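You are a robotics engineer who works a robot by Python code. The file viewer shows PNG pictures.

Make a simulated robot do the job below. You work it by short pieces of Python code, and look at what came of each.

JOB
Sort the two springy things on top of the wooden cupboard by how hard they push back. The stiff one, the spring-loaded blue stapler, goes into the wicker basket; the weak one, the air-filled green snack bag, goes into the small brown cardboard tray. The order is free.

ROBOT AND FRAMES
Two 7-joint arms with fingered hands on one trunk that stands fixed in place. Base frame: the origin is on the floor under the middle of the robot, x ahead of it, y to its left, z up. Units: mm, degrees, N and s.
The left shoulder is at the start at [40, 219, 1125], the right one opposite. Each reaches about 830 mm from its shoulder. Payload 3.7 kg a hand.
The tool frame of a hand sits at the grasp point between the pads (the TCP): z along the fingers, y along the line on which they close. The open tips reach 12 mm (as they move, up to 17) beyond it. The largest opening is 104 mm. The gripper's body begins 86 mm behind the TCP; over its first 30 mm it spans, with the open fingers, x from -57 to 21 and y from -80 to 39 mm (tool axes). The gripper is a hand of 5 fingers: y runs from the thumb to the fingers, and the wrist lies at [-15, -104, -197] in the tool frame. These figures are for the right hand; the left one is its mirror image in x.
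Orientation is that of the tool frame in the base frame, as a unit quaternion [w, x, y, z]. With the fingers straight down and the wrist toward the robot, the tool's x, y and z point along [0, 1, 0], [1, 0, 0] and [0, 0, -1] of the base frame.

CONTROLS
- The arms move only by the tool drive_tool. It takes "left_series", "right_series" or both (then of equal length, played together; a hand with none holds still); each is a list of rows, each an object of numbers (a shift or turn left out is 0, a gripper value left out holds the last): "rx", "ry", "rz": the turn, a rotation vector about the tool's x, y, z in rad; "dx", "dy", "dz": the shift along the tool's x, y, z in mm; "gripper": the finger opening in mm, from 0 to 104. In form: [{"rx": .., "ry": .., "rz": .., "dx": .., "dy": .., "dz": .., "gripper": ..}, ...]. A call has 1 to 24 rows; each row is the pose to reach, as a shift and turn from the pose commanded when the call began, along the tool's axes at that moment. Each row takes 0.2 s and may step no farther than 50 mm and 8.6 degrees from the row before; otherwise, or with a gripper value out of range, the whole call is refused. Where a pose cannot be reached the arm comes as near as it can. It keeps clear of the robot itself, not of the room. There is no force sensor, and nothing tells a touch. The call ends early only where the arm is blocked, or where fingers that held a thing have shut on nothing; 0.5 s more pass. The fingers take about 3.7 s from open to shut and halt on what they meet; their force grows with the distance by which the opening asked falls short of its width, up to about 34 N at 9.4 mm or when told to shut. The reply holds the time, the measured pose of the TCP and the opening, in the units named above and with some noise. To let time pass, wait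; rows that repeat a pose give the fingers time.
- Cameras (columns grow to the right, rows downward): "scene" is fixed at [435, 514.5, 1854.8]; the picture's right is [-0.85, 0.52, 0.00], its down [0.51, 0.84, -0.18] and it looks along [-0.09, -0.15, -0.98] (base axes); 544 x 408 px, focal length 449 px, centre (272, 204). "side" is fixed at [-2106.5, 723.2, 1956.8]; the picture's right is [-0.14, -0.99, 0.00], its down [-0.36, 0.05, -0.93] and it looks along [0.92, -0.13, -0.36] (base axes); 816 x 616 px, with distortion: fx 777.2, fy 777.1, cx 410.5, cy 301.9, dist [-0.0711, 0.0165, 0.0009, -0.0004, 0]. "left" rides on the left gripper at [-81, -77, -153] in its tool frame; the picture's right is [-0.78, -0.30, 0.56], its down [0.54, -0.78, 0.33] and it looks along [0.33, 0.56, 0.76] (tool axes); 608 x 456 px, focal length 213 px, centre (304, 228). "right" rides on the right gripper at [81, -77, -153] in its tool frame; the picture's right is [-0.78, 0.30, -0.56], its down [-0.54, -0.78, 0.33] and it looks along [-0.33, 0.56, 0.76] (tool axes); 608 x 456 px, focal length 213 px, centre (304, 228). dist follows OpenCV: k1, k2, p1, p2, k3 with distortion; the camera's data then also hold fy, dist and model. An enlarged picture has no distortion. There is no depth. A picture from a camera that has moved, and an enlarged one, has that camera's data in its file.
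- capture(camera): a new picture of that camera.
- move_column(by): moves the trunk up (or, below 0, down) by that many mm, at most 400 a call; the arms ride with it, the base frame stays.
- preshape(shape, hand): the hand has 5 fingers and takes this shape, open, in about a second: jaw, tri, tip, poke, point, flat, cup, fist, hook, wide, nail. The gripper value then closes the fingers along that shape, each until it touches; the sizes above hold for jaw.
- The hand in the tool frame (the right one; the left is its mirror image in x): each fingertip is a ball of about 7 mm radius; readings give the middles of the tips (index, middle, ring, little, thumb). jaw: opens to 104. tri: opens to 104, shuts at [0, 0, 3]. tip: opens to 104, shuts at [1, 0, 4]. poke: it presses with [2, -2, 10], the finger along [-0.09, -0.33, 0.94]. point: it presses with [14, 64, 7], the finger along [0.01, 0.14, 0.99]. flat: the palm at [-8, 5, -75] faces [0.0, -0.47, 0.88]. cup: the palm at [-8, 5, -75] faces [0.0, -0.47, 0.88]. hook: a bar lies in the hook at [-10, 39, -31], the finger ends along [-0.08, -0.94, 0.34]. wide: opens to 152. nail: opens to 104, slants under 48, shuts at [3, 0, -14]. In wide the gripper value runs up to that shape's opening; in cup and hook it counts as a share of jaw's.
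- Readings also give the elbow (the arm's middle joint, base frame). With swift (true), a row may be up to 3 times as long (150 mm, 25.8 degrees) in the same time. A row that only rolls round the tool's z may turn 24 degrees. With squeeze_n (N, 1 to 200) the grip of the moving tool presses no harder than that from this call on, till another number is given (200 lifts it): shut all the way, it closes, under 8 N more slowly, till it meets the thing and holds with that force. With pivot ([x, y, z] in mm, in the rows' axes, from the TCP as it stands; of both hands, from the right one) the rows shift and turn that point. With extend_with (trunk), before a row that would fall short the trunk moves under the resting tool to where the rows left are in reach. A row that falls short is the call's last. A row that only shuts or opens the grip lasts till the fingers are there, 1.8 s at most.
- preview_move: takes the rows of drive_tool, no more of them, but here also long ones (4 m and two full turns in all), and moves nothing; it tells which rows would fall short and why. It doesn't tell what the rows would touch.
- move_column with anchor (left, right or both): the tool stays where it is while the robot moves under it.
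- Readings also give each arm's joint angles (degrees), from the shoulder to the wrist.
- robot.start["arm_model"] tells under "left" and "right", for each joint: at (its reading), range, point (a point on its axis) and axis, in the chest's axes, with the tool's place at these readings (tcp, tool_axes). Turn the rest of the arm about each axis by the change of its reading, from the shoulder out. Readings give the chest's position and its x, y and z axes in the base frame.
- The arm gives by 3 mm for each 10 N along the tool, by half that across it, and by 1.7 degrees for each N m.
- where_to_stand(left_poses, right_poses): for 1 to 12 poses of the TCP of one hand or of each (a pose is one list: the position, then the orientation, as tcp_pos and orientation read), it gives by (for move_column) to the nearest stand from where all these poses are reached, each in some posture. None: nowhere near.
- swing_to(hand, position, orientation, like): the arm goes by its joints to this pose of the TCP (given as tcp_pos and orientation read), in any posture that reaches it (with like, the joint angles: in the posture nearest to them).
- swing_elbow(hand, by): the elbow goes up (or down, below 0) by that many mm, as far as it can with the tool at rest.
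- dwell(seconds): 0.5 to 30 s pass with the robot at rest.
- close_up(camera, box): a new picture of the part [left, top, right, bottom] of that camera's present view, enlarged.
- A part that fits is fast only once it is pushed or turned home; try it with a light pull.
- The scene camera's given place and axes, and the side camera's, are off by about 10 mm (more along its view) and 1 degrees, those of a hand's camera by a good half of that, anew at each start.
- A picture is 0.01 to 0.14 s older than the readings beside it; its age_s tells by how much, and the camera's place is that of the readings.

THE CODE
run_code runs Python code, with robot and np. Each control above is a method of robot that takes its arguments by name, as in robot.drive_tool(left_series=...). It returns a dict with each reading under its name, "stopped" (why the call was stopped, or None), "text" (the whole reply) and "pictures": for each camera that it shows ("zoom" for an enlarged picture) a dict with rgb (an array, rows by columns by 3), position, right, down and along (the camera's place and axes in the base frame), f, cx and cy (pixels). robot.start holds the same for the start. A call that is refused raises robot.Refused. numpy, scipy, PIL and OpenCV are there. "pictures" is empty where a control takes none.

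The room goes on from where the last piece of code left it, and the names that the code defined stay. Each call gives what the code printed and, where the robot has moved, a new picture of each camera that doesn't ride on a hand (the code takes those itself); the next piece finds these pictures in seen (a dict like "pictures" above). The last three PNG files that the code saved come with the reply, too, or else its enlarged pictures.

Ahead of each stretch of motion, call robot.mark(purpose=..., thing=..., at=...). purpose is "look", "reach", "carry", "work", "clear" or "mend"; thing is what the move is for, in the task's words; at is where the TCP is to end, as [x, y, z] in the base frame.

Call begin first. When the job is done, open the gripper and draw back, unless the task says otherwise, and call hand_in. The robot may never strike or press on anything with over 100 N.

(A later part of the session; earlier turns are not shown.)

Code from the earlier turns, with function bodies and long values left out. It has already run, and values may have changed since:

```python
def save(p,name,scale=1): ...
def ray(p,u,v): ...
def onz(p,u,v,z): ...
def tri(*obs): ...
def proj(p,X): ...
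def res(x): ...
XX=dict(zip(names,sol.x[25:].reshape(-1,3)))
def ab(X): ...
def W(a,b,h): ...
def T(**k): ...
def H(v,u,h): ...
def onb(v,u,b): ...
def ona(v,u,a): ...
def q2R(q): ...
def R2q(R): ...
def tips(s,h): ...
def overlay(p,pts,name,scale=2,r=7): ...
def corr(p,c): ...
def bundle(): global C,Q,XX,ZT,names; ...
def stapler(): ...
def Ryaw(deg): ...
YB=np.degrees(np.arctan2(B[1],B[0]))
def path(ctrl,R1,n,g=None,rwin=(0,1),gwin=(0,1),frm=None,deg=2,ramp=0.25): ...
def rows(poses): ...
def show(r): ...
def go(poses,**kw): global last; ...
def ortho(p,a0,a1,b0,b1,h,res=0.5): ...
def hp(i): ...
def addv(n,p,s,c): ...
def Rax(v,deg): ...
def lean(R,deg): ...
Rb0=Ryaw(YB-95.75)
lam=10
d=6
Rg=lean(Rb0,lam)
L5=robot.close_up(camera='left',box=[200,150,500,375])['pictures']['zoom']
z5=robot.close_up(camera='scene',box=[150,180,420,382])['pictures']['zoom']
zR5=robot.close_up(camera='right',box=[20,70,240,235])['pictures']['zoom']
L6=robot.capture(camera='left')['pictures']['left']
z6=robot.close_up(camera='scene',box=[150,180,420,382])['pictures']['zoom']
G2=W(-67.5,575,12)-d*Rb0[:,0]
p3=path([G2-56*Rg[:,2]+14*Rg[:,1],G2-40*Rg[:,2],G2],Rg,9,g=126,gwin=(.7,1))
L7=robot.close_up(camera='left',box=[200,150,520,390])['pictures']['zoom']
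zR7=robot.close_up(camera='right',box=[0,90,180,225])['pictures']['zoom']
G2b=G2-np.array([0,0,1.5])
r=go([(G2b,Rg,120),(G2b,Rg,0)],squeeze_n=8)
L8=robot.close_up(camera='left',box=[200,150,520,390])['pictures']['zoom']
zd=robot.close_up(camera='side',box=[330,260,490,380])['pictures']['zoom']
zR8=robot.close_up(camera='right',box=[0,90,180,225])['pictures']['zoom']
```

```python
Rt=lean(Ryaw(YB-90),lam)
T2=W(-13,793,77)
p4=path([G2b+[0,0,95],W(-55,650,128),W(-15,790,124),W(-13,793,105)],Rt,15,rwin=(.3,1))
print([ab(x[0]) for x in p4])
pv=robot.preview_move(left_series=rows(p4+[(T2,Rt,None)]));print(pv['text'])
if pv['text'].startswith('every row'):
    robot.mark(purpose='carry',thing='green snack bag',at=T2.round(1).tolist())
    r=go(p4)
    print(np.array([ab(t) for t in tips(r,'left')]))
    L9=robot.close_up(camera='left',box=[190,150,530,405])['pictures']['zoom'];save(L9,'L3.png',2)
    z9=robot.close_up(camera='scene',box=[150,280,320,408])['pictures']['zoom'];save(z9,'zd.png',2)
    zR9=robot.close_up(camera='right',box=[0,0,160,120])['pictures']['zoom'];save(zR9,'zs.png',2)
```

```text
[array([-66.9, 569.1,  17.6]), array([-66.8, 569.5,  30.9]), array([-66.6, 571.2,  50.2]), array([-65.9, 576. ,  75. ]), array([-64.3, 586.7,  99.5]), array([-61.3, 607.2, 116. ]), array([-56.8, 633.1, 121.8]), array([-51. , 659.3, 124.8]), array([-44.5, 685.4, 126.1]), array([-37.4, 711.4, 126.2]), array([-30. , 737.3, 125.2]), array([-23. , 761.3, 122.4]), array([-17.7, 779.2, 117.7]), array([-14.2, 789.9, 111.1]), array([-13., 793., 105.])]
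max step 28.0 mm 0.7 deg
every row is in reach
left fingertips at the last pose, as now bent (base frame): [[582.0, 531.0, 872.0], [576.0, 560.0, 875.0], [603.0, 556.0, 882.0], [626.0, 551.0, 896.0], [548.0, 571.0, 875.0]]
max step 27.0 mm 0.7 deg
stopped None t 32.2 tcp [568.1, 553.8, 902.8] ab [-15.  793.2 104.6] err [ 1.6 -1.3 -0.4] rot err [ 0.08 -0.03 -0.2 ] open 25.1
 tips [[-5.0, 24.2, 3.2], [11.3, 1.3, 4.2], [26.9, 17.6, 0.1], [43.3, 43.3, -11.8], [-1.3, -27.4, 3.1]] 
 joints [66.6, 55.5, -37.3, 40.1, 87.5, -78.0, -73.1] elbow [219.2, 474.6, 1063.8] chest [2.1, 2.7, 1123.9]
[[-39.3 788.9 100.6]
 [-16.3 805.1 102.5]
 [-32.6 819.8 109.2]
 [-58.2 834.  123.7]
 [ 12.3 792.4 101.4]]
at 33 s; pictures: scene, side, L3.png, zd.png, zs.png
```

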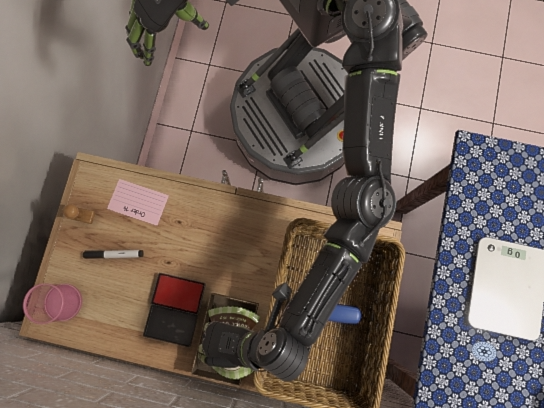

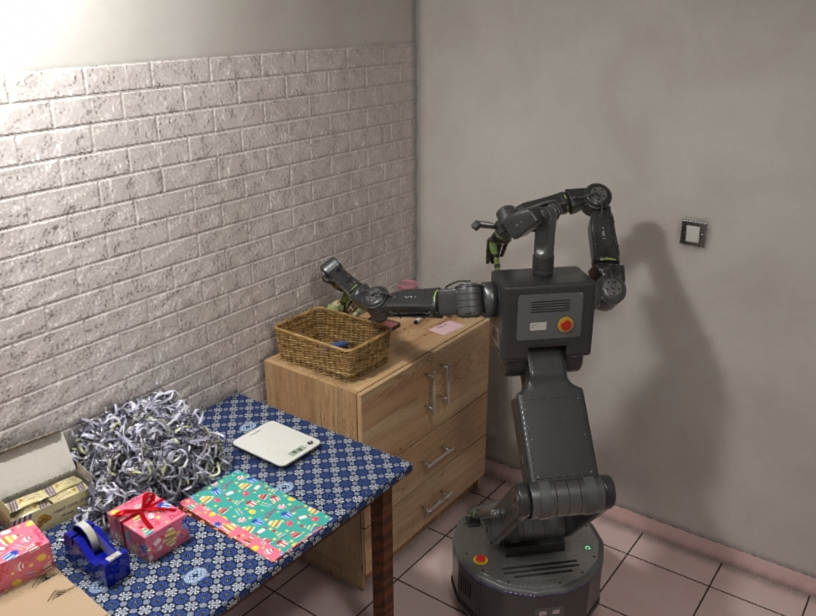

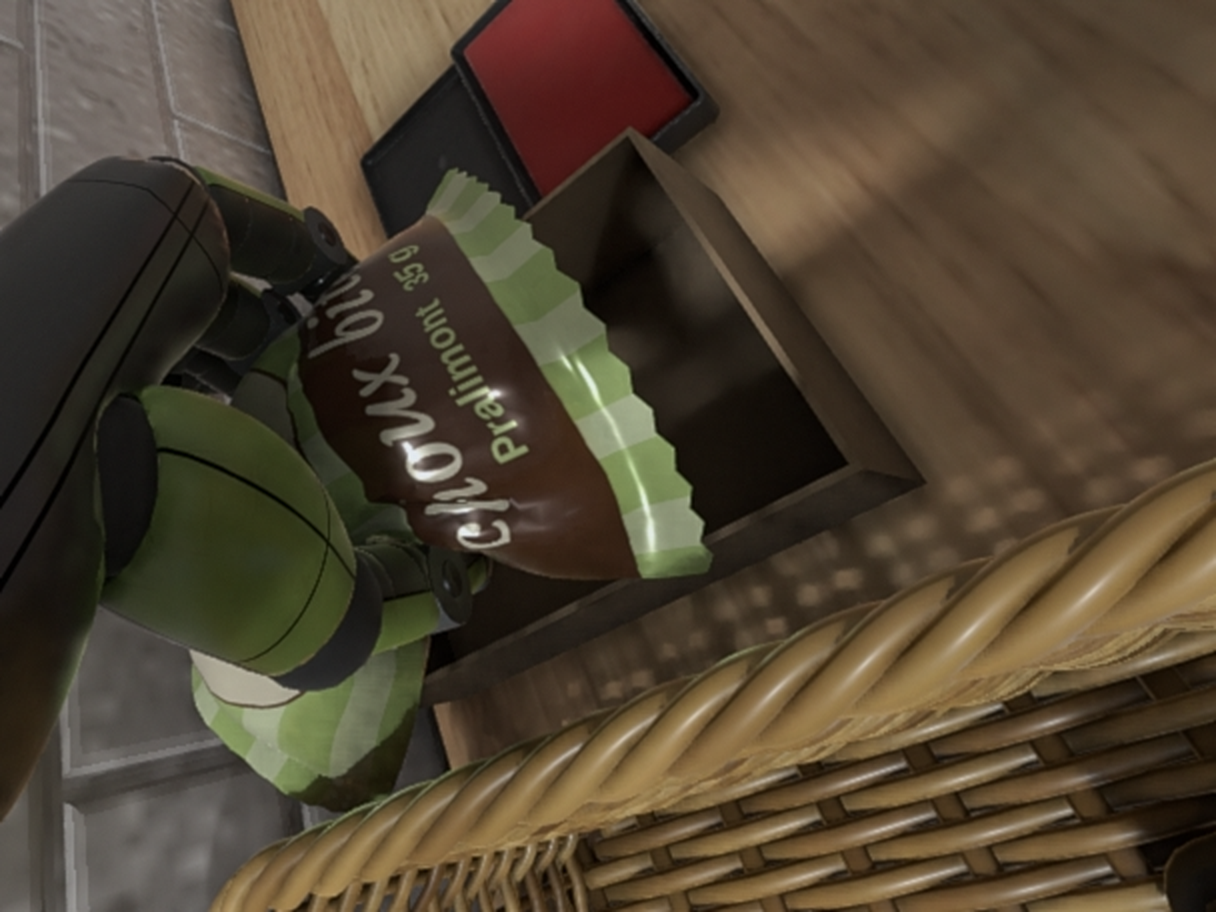

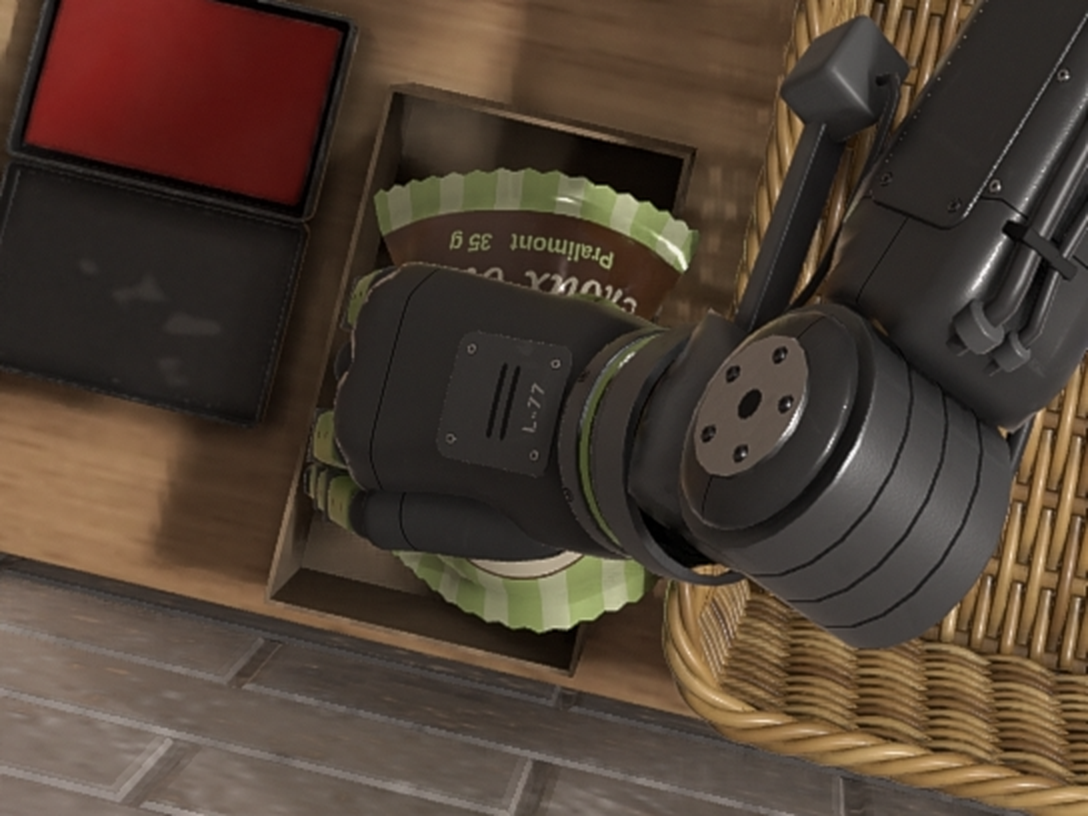

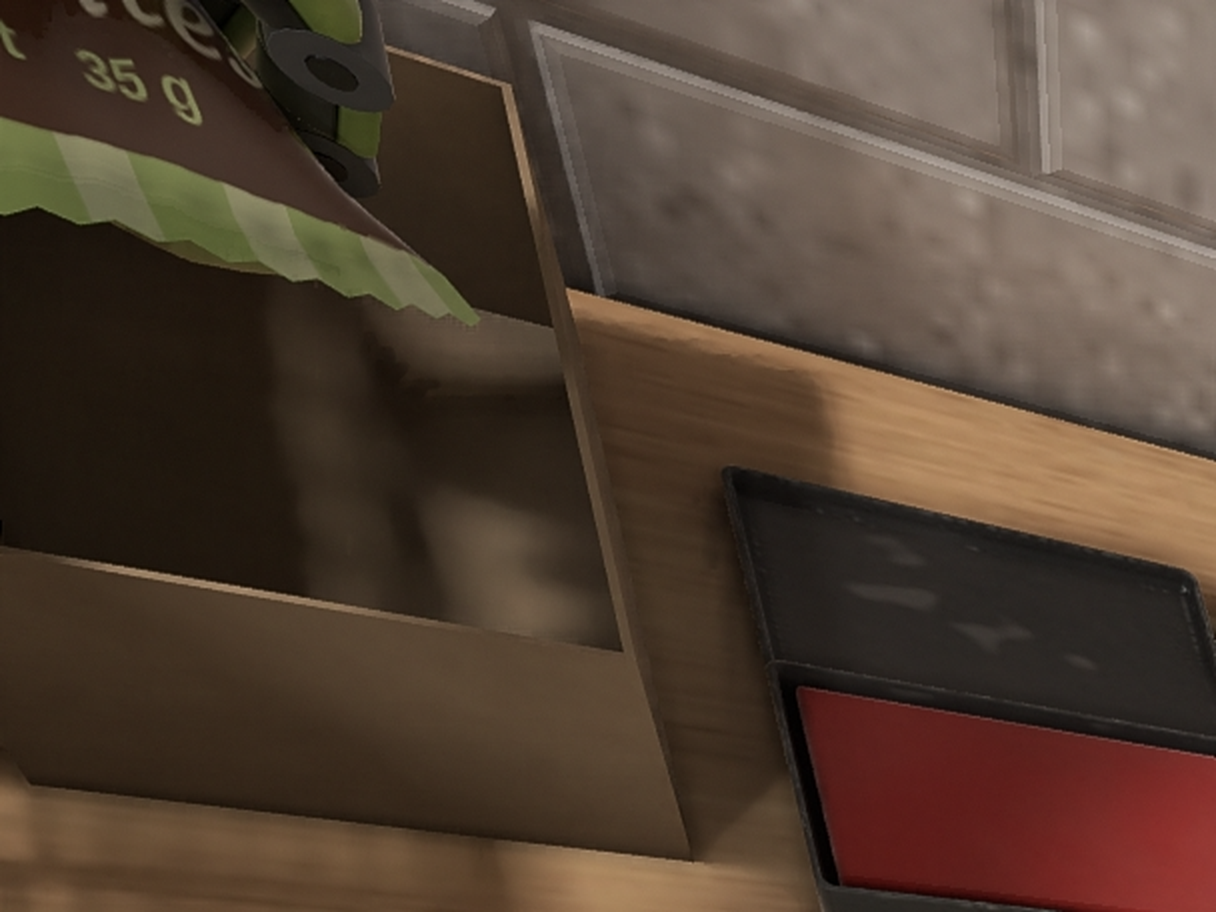

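```python
addv('z9',z9,2,'S');addv('zR9',zR9,2,'R');addv('L9',L9,2,'L')
print('FR',T(z9=(374,196),L9=(449,168),zR9=(482,322)),'FL',T(z9=(699,232),L9=(711,565)))
print('seams',H('z9',(540,169),112),H('z9',(540,632),112),H('z9',(650,590),112),H('z9',(395,552),112))
print('T1',T(z9=(392,90),L9=(630,127),zR9=(631,655)),H('L9',(630,127),64),'T2',T(z9=(697,152),L9=(851,467)),H('L9',(851,467),64),'Tb2',H('L9',(924,484),0))
print('basket rim',[H('L9',u,126) for u in [(900,596),(600,715),(450,775)]])
```

```text
FR (array([-65.6, 748.3, 112.4]), [1.2, 1.3, 0.8]) FL (array([ 38.1, 737.9, 104.8]), [0.7, 0.7])
seams [-15.  729.6 112. ] [ 17.3 866.1 112. ] [ 47.9 846.6 112. ] [-32.3 852.9 112. ]
T1 (array([-74.5, 716.8,  65.1]), [1.8, 1.8, 1.2]) [-75.3 715.2  64. ] T2 (array([ 31.3, 713.9,  86.1]), [1.2, 1.2]) [ 26.7 717.4  64. ] Tb2 [ 27.2 717.    0. ]
basket rim [array([ 52.7, 709.2, 126. ]), array([ 52.2, 756.4, 126. ]), array([ 52. , 789.4, 126. ])]
at 33 s; pictures: none, as the robot has not moved
```

```python
T2=W(-13.5,795,77.5)
robot.mark(purpose='carry',thing='green snack bag',at=T2.round(1).tolist())
r=go(path([T2],Rt,4))
robot.mark(purpose='clear',thing='green snack bag',at=T2.round(1).tolist())
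r=go([(T2,Rt,70),(T2,Rt,110)])
print(np.array([ab(t) for t in tips(r,'left')]))
L10=robot.close_up(camera='left',box=[190,150,530,405])['pictures']['zoom'];save(L10,'L3.png',2)
z10=robot.close_up(camera='scene',box=[150,280,320,408])['pictures']['zoom'];save(z10,'zd.png',2)
zR10=robot.close_up(camera='right',box=[0,0,160,120])['pictures']['zoom'];save(zR10,'zs.png',2)
```

```text
max step 8.8 mm 0.0 deg
stopped None t 33.7 tcp [569.4, 553.3, 877.5] ab [-16.3 793.8  79.3] err [ 1.2 -2.9  1.8] rot err [ 0.03  0.08 -0.1 ] open 25.1
 tips [[-5.0, 24.2, 3.2], [11.3, 1.3, 4.2], [26.9, 17.6, 0.1], [43.3, 43.3, -11.8], [-1.3, -27.4, 3.1]] 
 joints [64.1, 54.4, -36.5, 38.1, 87.9, -75.8, -75.6] elbow [223.2, 469.3, 1054.9] chest [2.3, 2.7, 1123.9]
max step 0.0 mm 0.0 deg
stopped None t 35.5 tcp [569.3, 553.4, 878.0] ab [-16.2 793.8  79.8] err [ 1.1 -2.8  2.3] rot err [ 0.07 -0.03 -0.1 ] open 108.7
 tips [[-6.3, 62.6, 1.1], [10.7, 62.0, 2.2], [28.4, 62.4, -1.2], [43.1, 59.0, -21.0], [0.3, -63.1, -0.7]] 
 joints [64.1, 54.4, -36.5, 38.1, 87.9, -75.8, -75.6] elbow [223.2, 469.3, 1054.9] chest [2.1, 2.7, 1123.9]
[[-78.8 787.9  77.6]
 [-78.2 804.8  79.5]
 [-78.5 821.7  85.9]
 [-75.1 832.7 107.9]
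 [ 46.9 793.8  80.6]]
at 36 s; pictures: scene, side, L3.png, zd.png, zs.png
```

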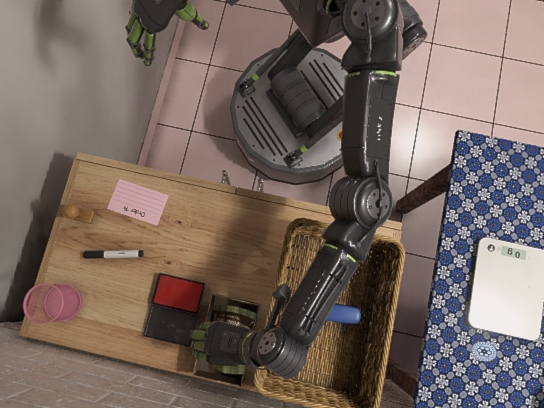

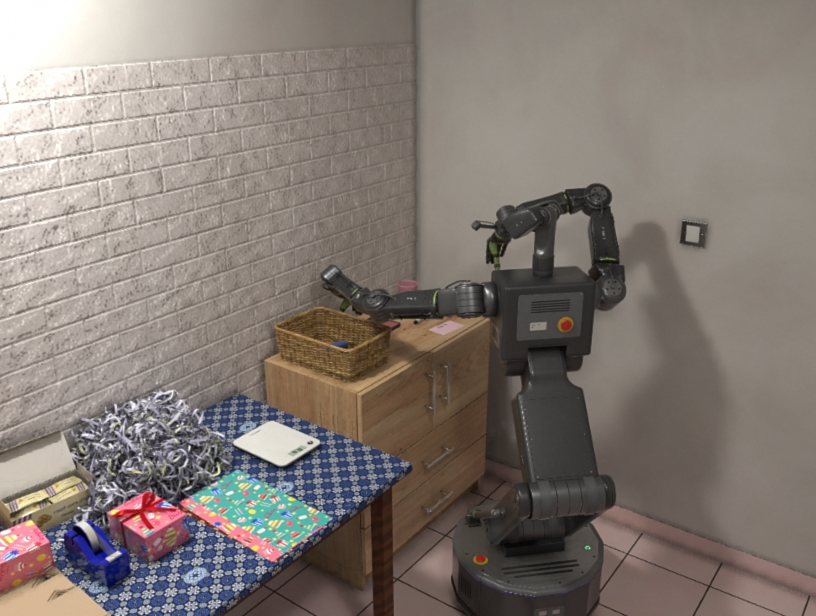

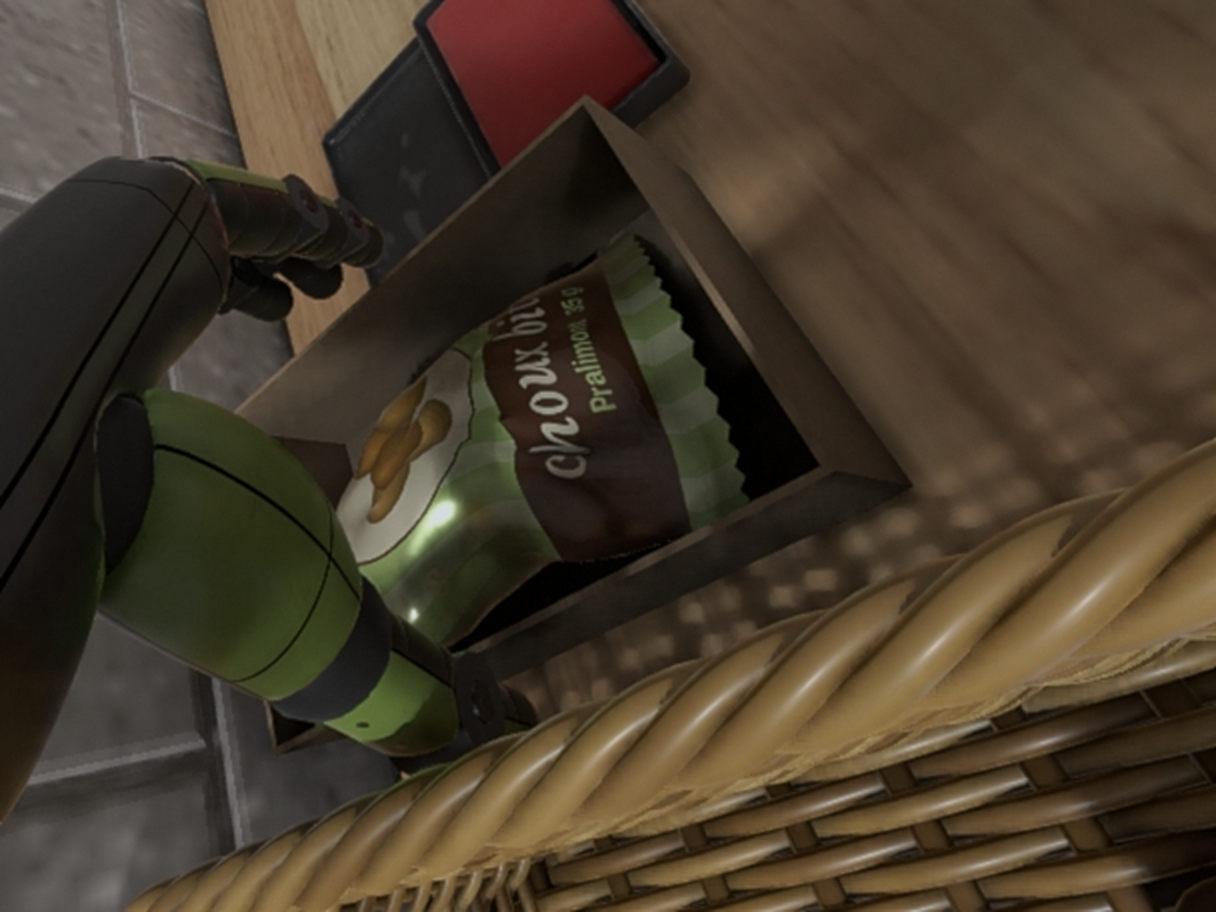

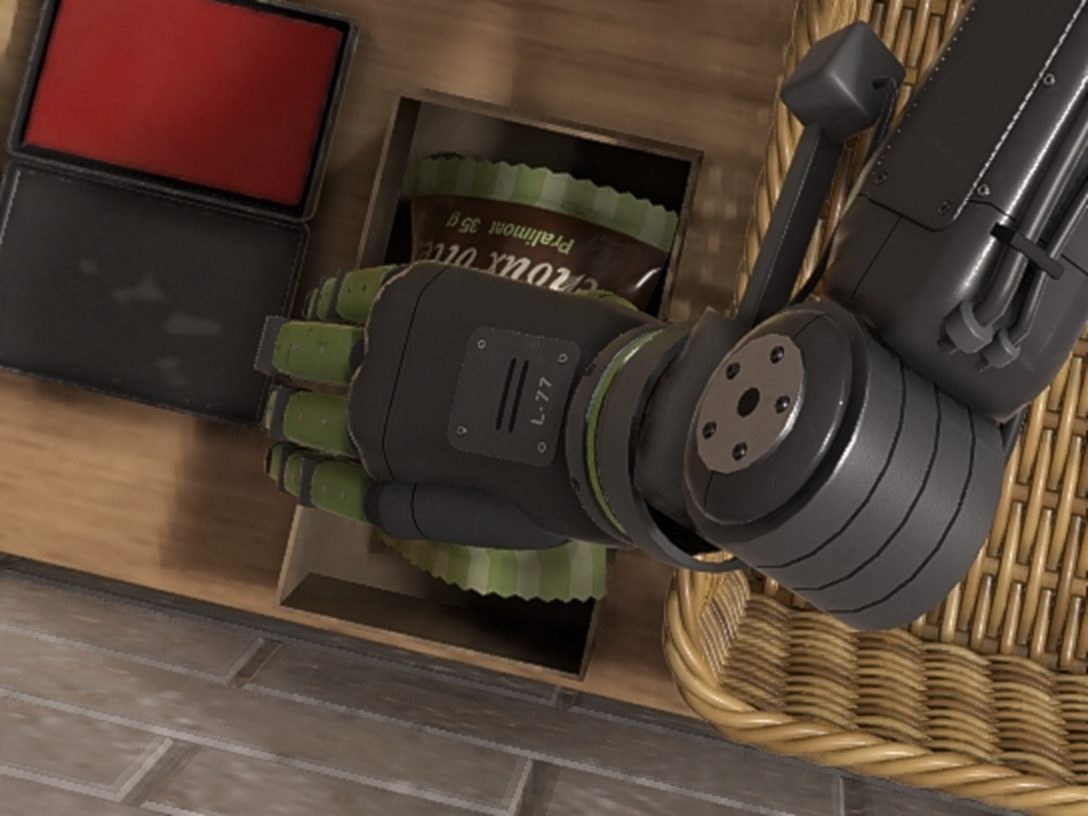

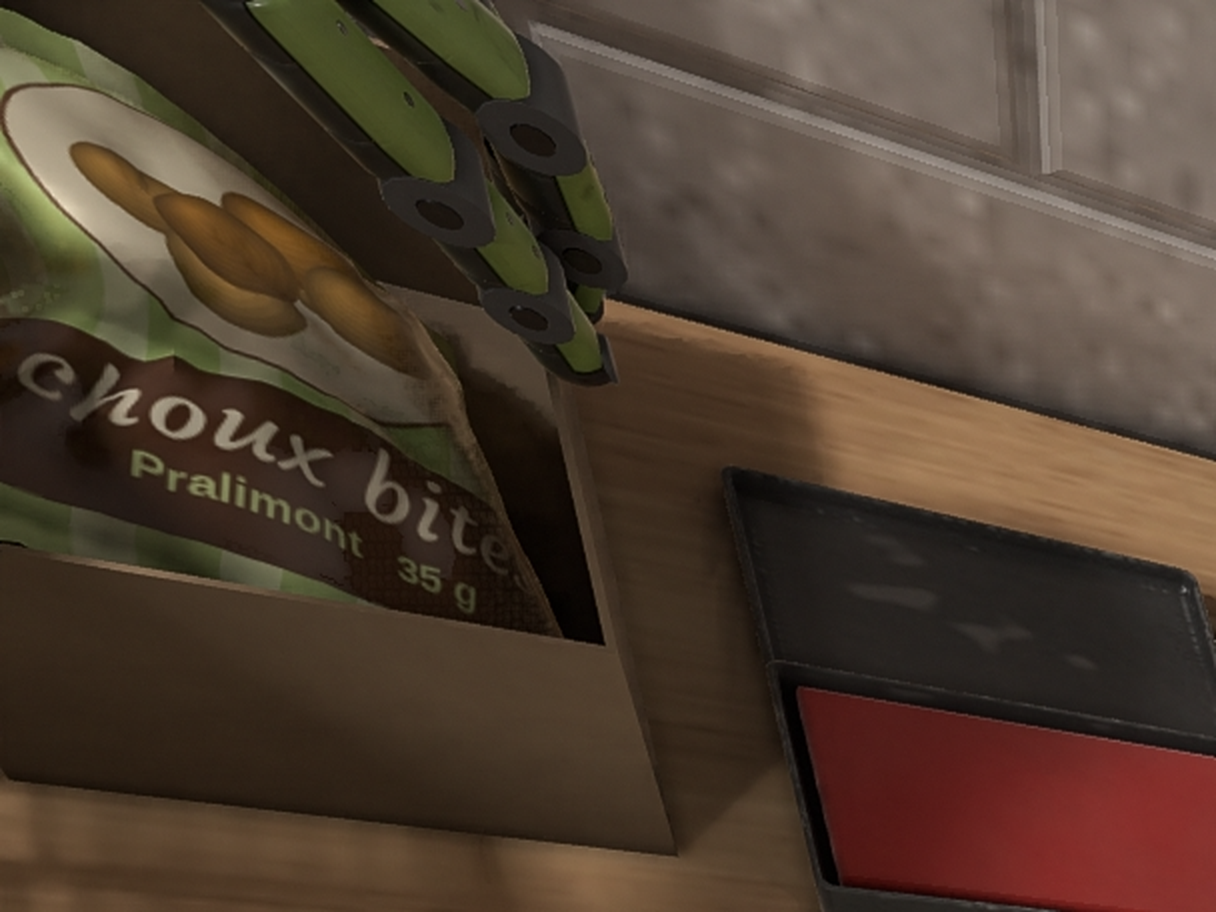

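```python
addv('z10',z10,2,'S');addv('zR10',zR10,2,'R');addv('L10',L10,2,'L')
print('35',T(z10=(472,222),L10=(575,313),zR10=(420,575)))
print('P',T(z10=(568,245),L10=(599,405),zR10=(148,477)))
print('c',T(L10=(566,468),zR10=(42,378)))
print('ball',T(L10=(395,455),zR10=(228,250)),'ball2',T(L10=(380,503),zR10=(112,180)))
print('far corner at h 64/80',H('z10',(607,595),64),H('z10',(607,595),80))
print('tray',[H('z10',u,64) for u in [(401,95),(703,154),(277,605),(583,680)]])
zd=robot.close_up(camera='side',box=[290,270,426,372])['pictures']['zoom'];save(zd,'zd.png',1.5)
L11=robot.close_up(camera='left',box=[240,240,420,375])['pictures']['zoom']
im=np.clip((L11['rgb']/255.)**0.65*255,0,255);save({'rgb':im},'L3.png',2)
```

```text
35 (array([-40.2, 757.4,  37.3]), [1.0, 0.7, 1.5])
P (array([ -6. , 755.6,  53.3]), [1.4, 1.2, 0.7])
c (array([  3.9, 767.3,  60.6]), [0.1, 0.1])
ball (array([-24.7, 815.1,  60.4]), [0.1, 0.1]) ball2 (array([-11.4, 818. ,  68. ]), [0.4, 0.4])
far corner at h 64/80 [ 34.1 860.3  64. ] [ 34.4 857.2  80. ]
tray [array([-70.1, 719.1,  64. ]), array([ 33.6, 716. ,  64. ]), array([-70.6, 886.8,  64. ]), array([ 32.4, 887.6,  64. ])]
at 36 s; pictures: zd.png, L3.png
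```

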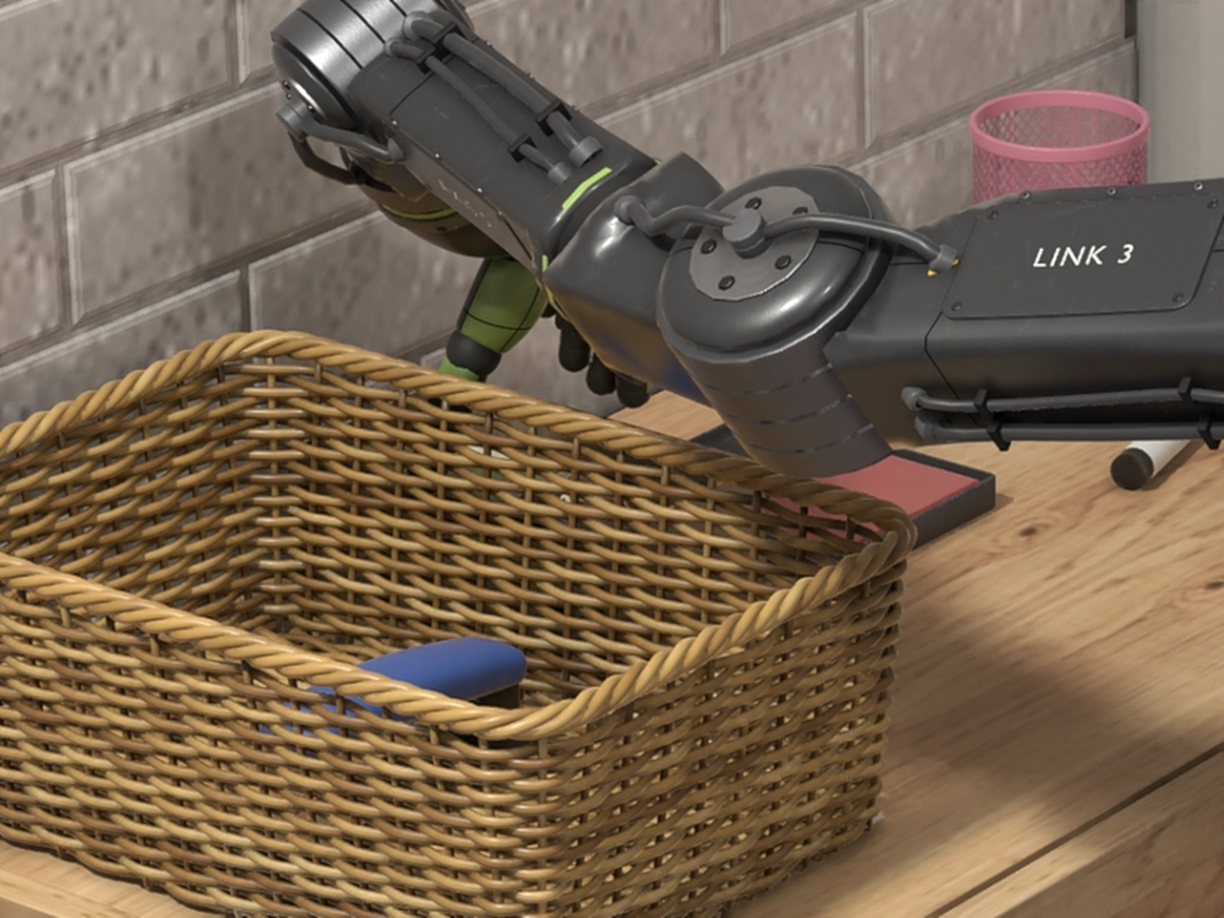

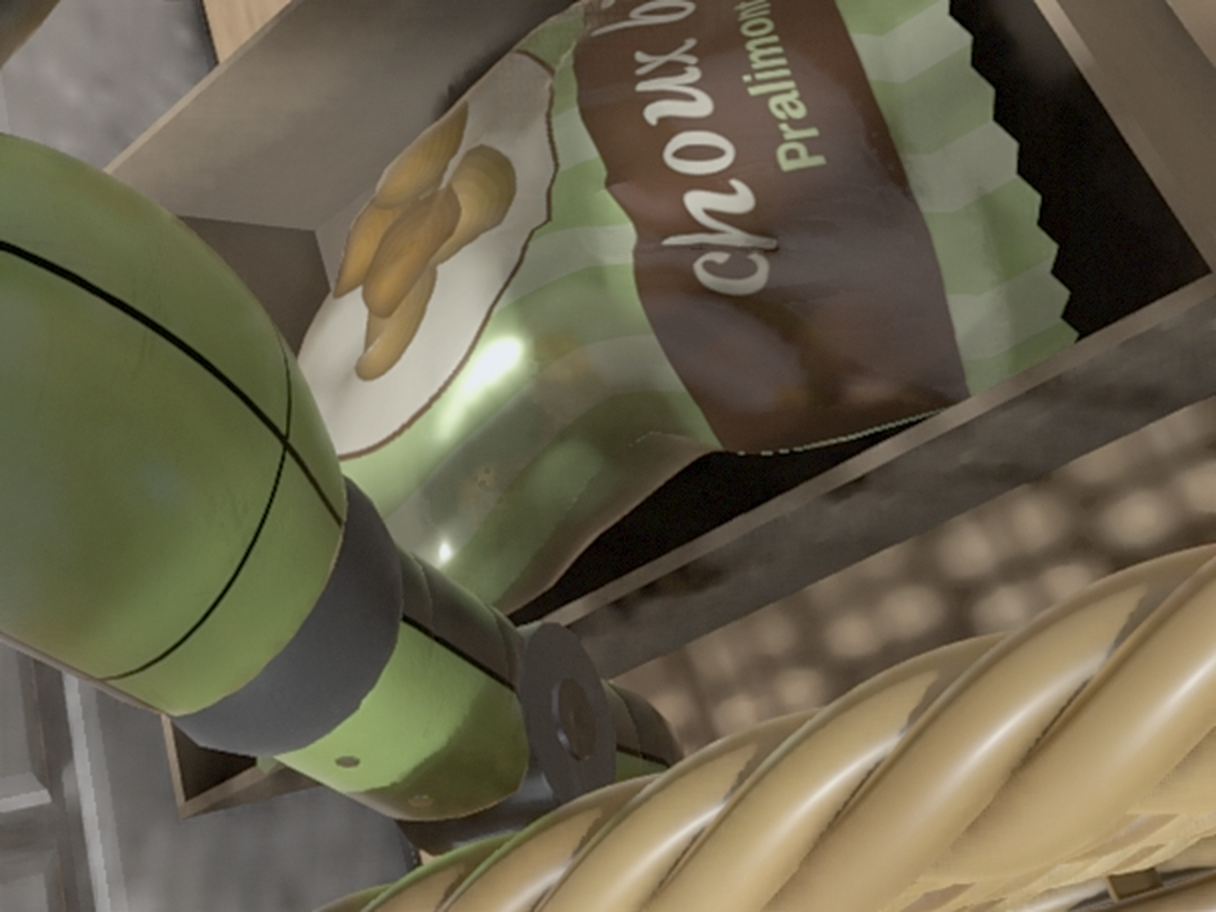

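```python
E=W(-75,660,215)
p5=path([W(-34,792,90),W(-42,775,170),E],Rt,9)
print([ab(x[0]) for x in p5])
pv=robot.preview_move(left_series=rows(p5));print(pv['text'])
robot.mark(purpose='clear',thing='green snack bag',at=E.round(1).tolist())
r=go(p5)
L12=robot.capture(camera='left')['pictures']['left'];save(L12,'L3.png',2)
z12=robot.close_up(camera='scene',box=[150,280,320,408])['pictures']['zoom'];save(z12,'zd.png',2)
zR12=robot.close_up(camera='right',box=[0,0,160,120])['pictures']['zoom'];save(zR12,'zs.png',2)
```

```text
[array([-21.5, 793.5,  84.1]), array([-32.4, 789.3, 103. ]), array([-38.3, 782.9, 132.3]), array([-43.9, 766. , 157.2]), array([-51.1, 742. , 175.4]), array([-58.8, 715.9, 190.3]), array([-66.6, 689.1, 202.9]), array([-72.3, 669.4, 211.3]), array([-75., 660., 215.])]
max step 31.0 mm 0.0 deg
every row is in reach
left fingertips at the last pose, as now bent (base frame): [[558.0, 367.0, 1013.0], [569.0, 379.0, 1015.0], [582.0, 390.0, 1021.0], [587.0, 401.0, 1043.0], [473.0, 459.0, 1015.0]]
max step 31.0 mm 0.0 deg
stopped None t 37.9 tcp [518.0, 414.7, 1012.1] ab [-77.1 659.1 213.9] err [ 0.9 -2.2 -1.1] rot err [ 0.07 -0.03 -0.1 ] open 108.9
 tips [[-6.3, 62.6, 1.1], [10.7, 62.0, 2.2], [28.4, 62.4, -1.2], [42.7, 60.0, -21.6], [0.3, -63.1, -0.7]] 
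 joints [64.1, 67.5, -37.5, 87.2, 89.5, -81.0, -33.7] elbow [166.6, 509.6, 1083.4] chest [1.6, 3.5, 1123.6]
at 38 s; pictures: scene, side, L3.png, zd.png, zs.png
```

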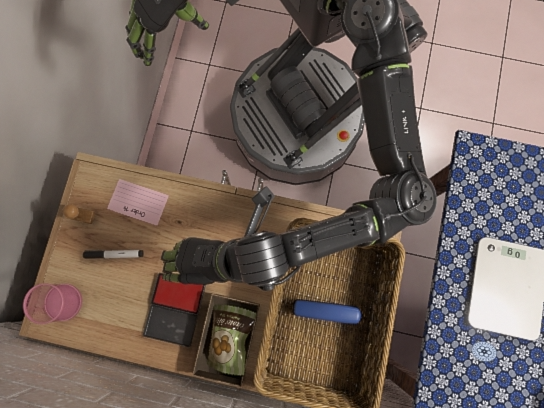

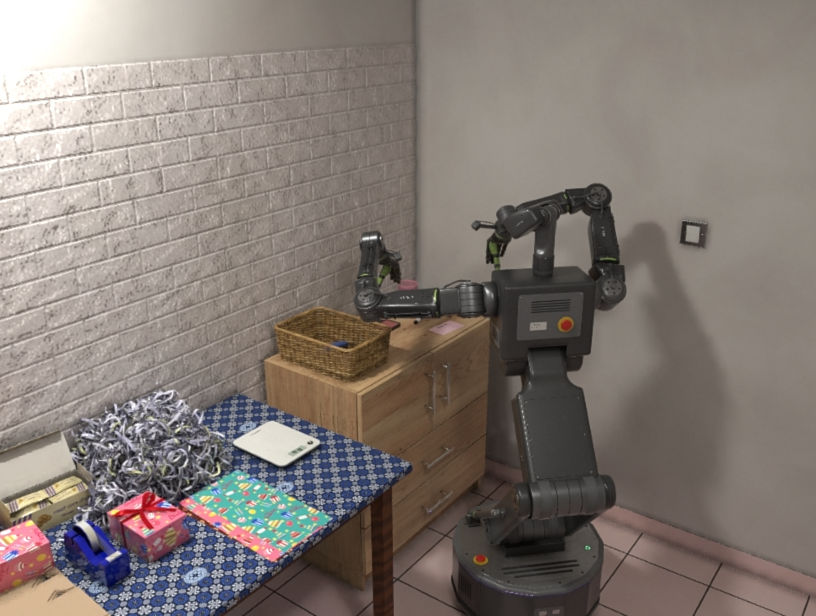

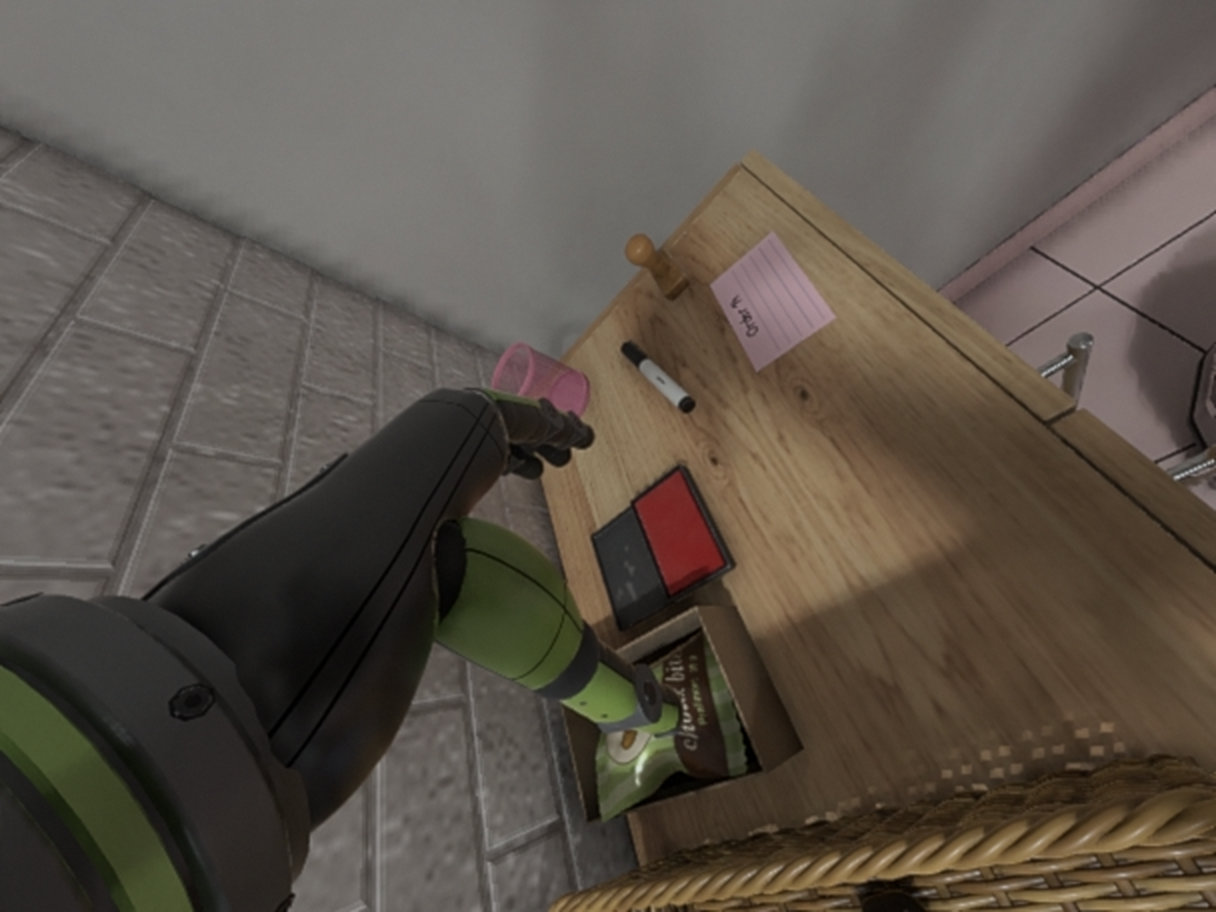

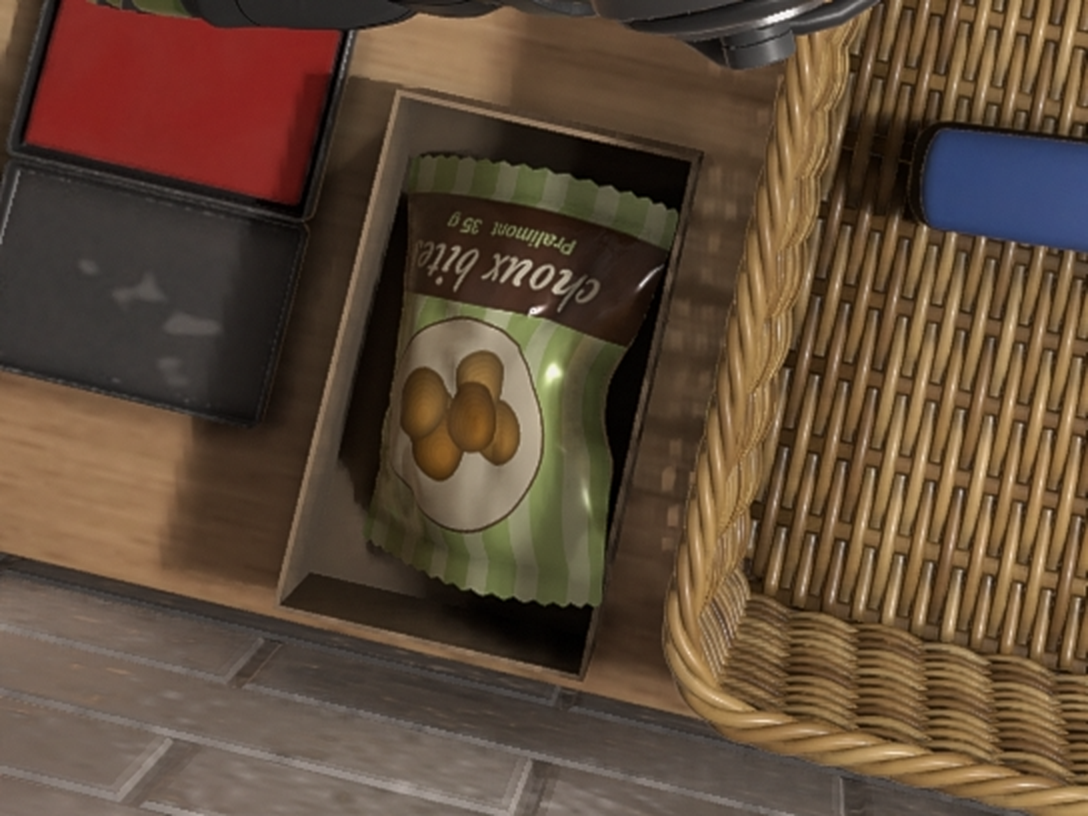

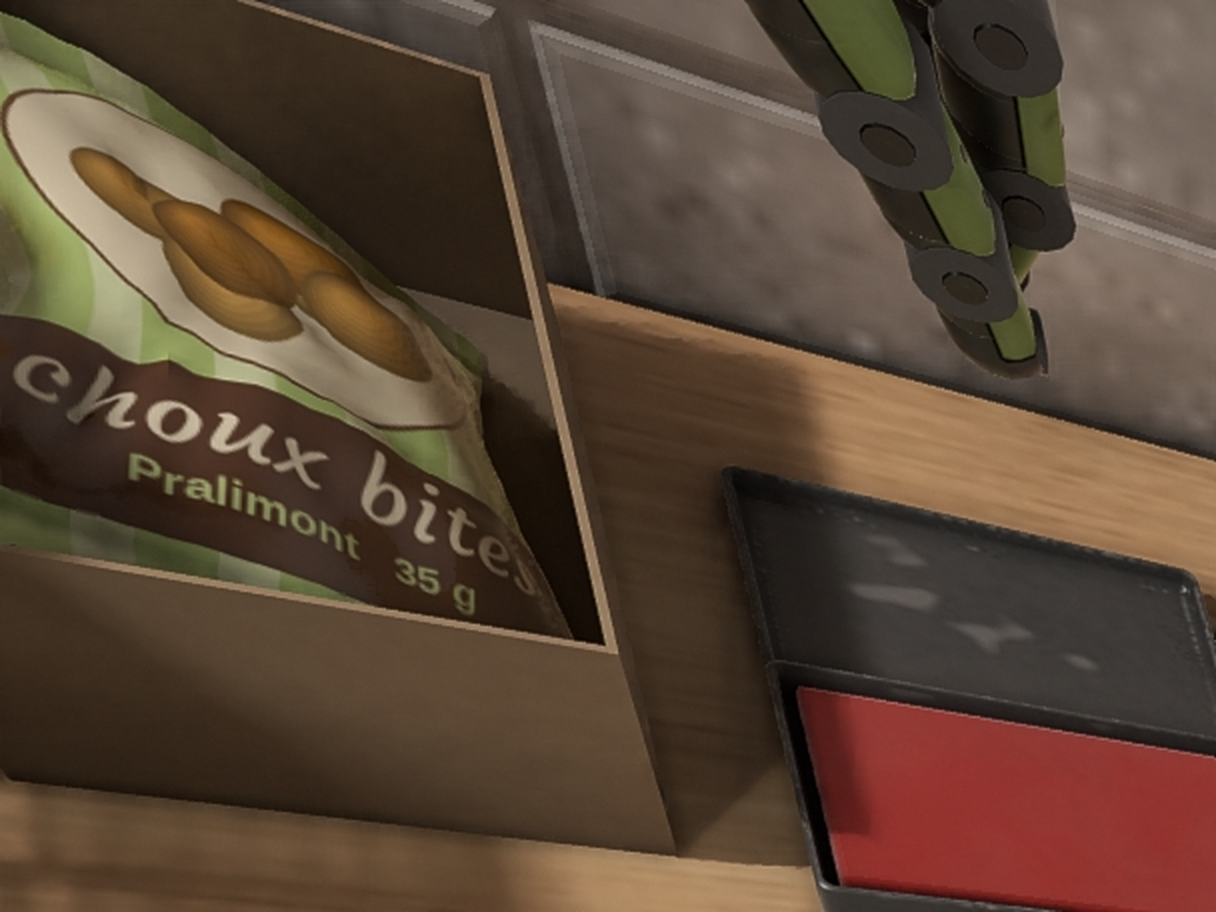

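```python
addv('z12',z12,2,'S');addv('L12',L12,2,'L');addv('zR12',zR12,2,'R')
print('far high corner',T(z12=(600,605),L12=(604,823)),'far low corner',T(z12=(366,538),zR12=(483,355)),'ball',T(z12=(472,417),zR12=(225,253)))
import time;time.sleep(2)
f1=robot.close_up(camera='left',box=[265,285,425,425])['pictures']['zoom'];save(f1,'L3.png',2)
f2=robot.close_up(camera='scene',box=[10,110,420,408])['pictures']['zoom'];save(f2,'zd.png',2)
```

```text
far high corner (array([ 32.6, 863.4,  66.1]), [0.0, 0.0]) far low corner (array([-55.4, 872.5,   1.9]), [1.6, 1.6]) ball (array([-23.3, 816.4,  58.5]), [0.6, 0.6])
at 38 s; pictures: L3.png, zd.png
```

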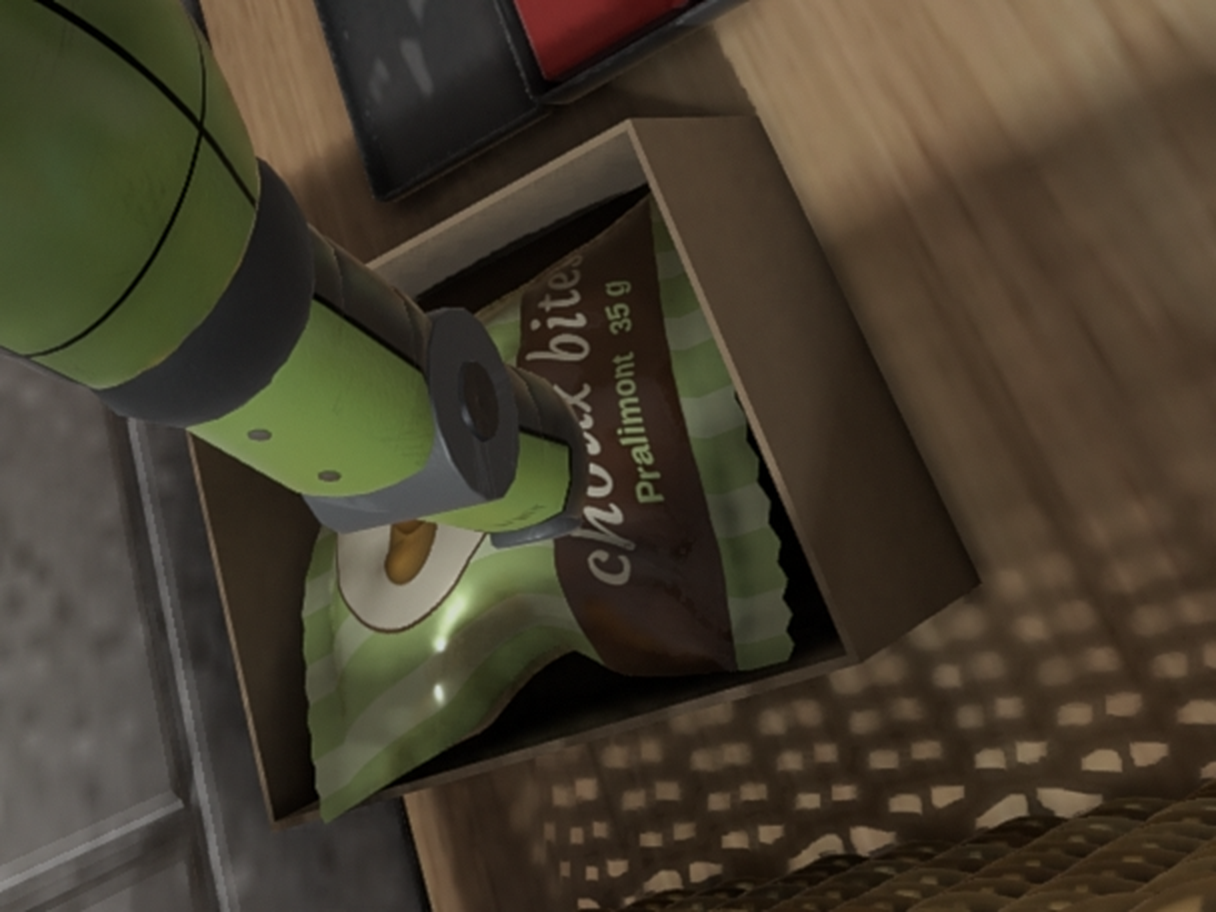

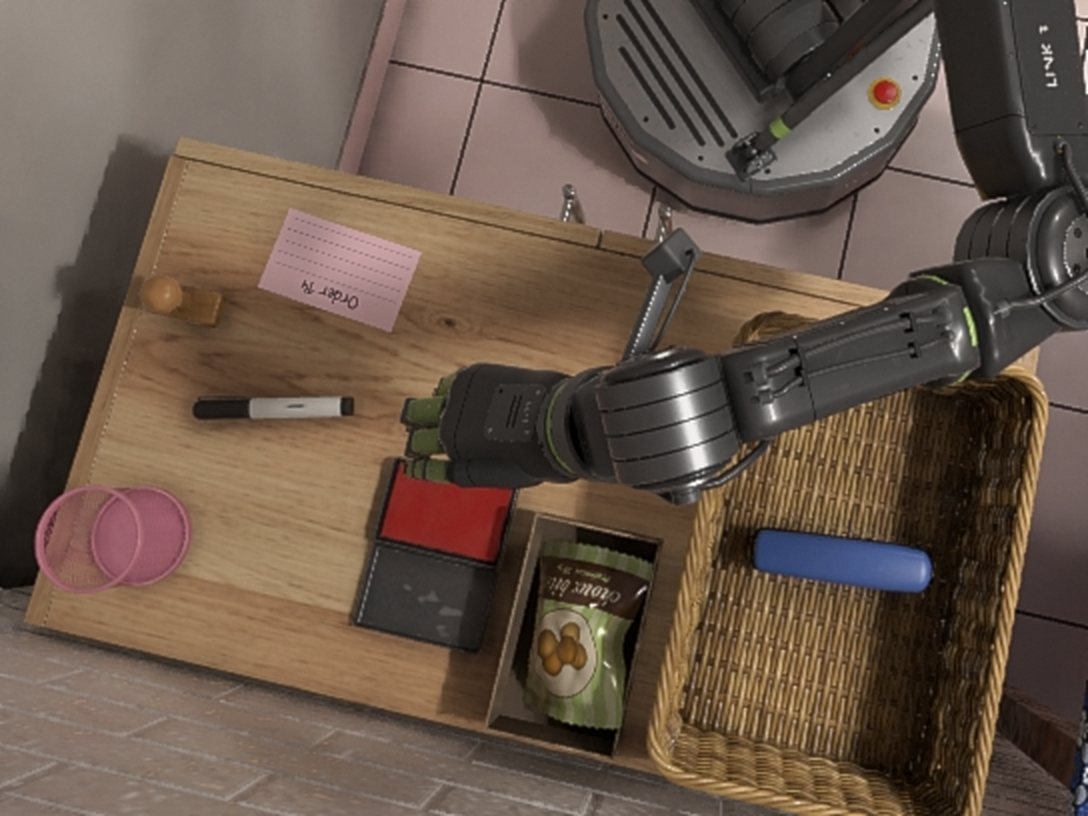

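Request:
hand_in()

```text
Handed in.
```

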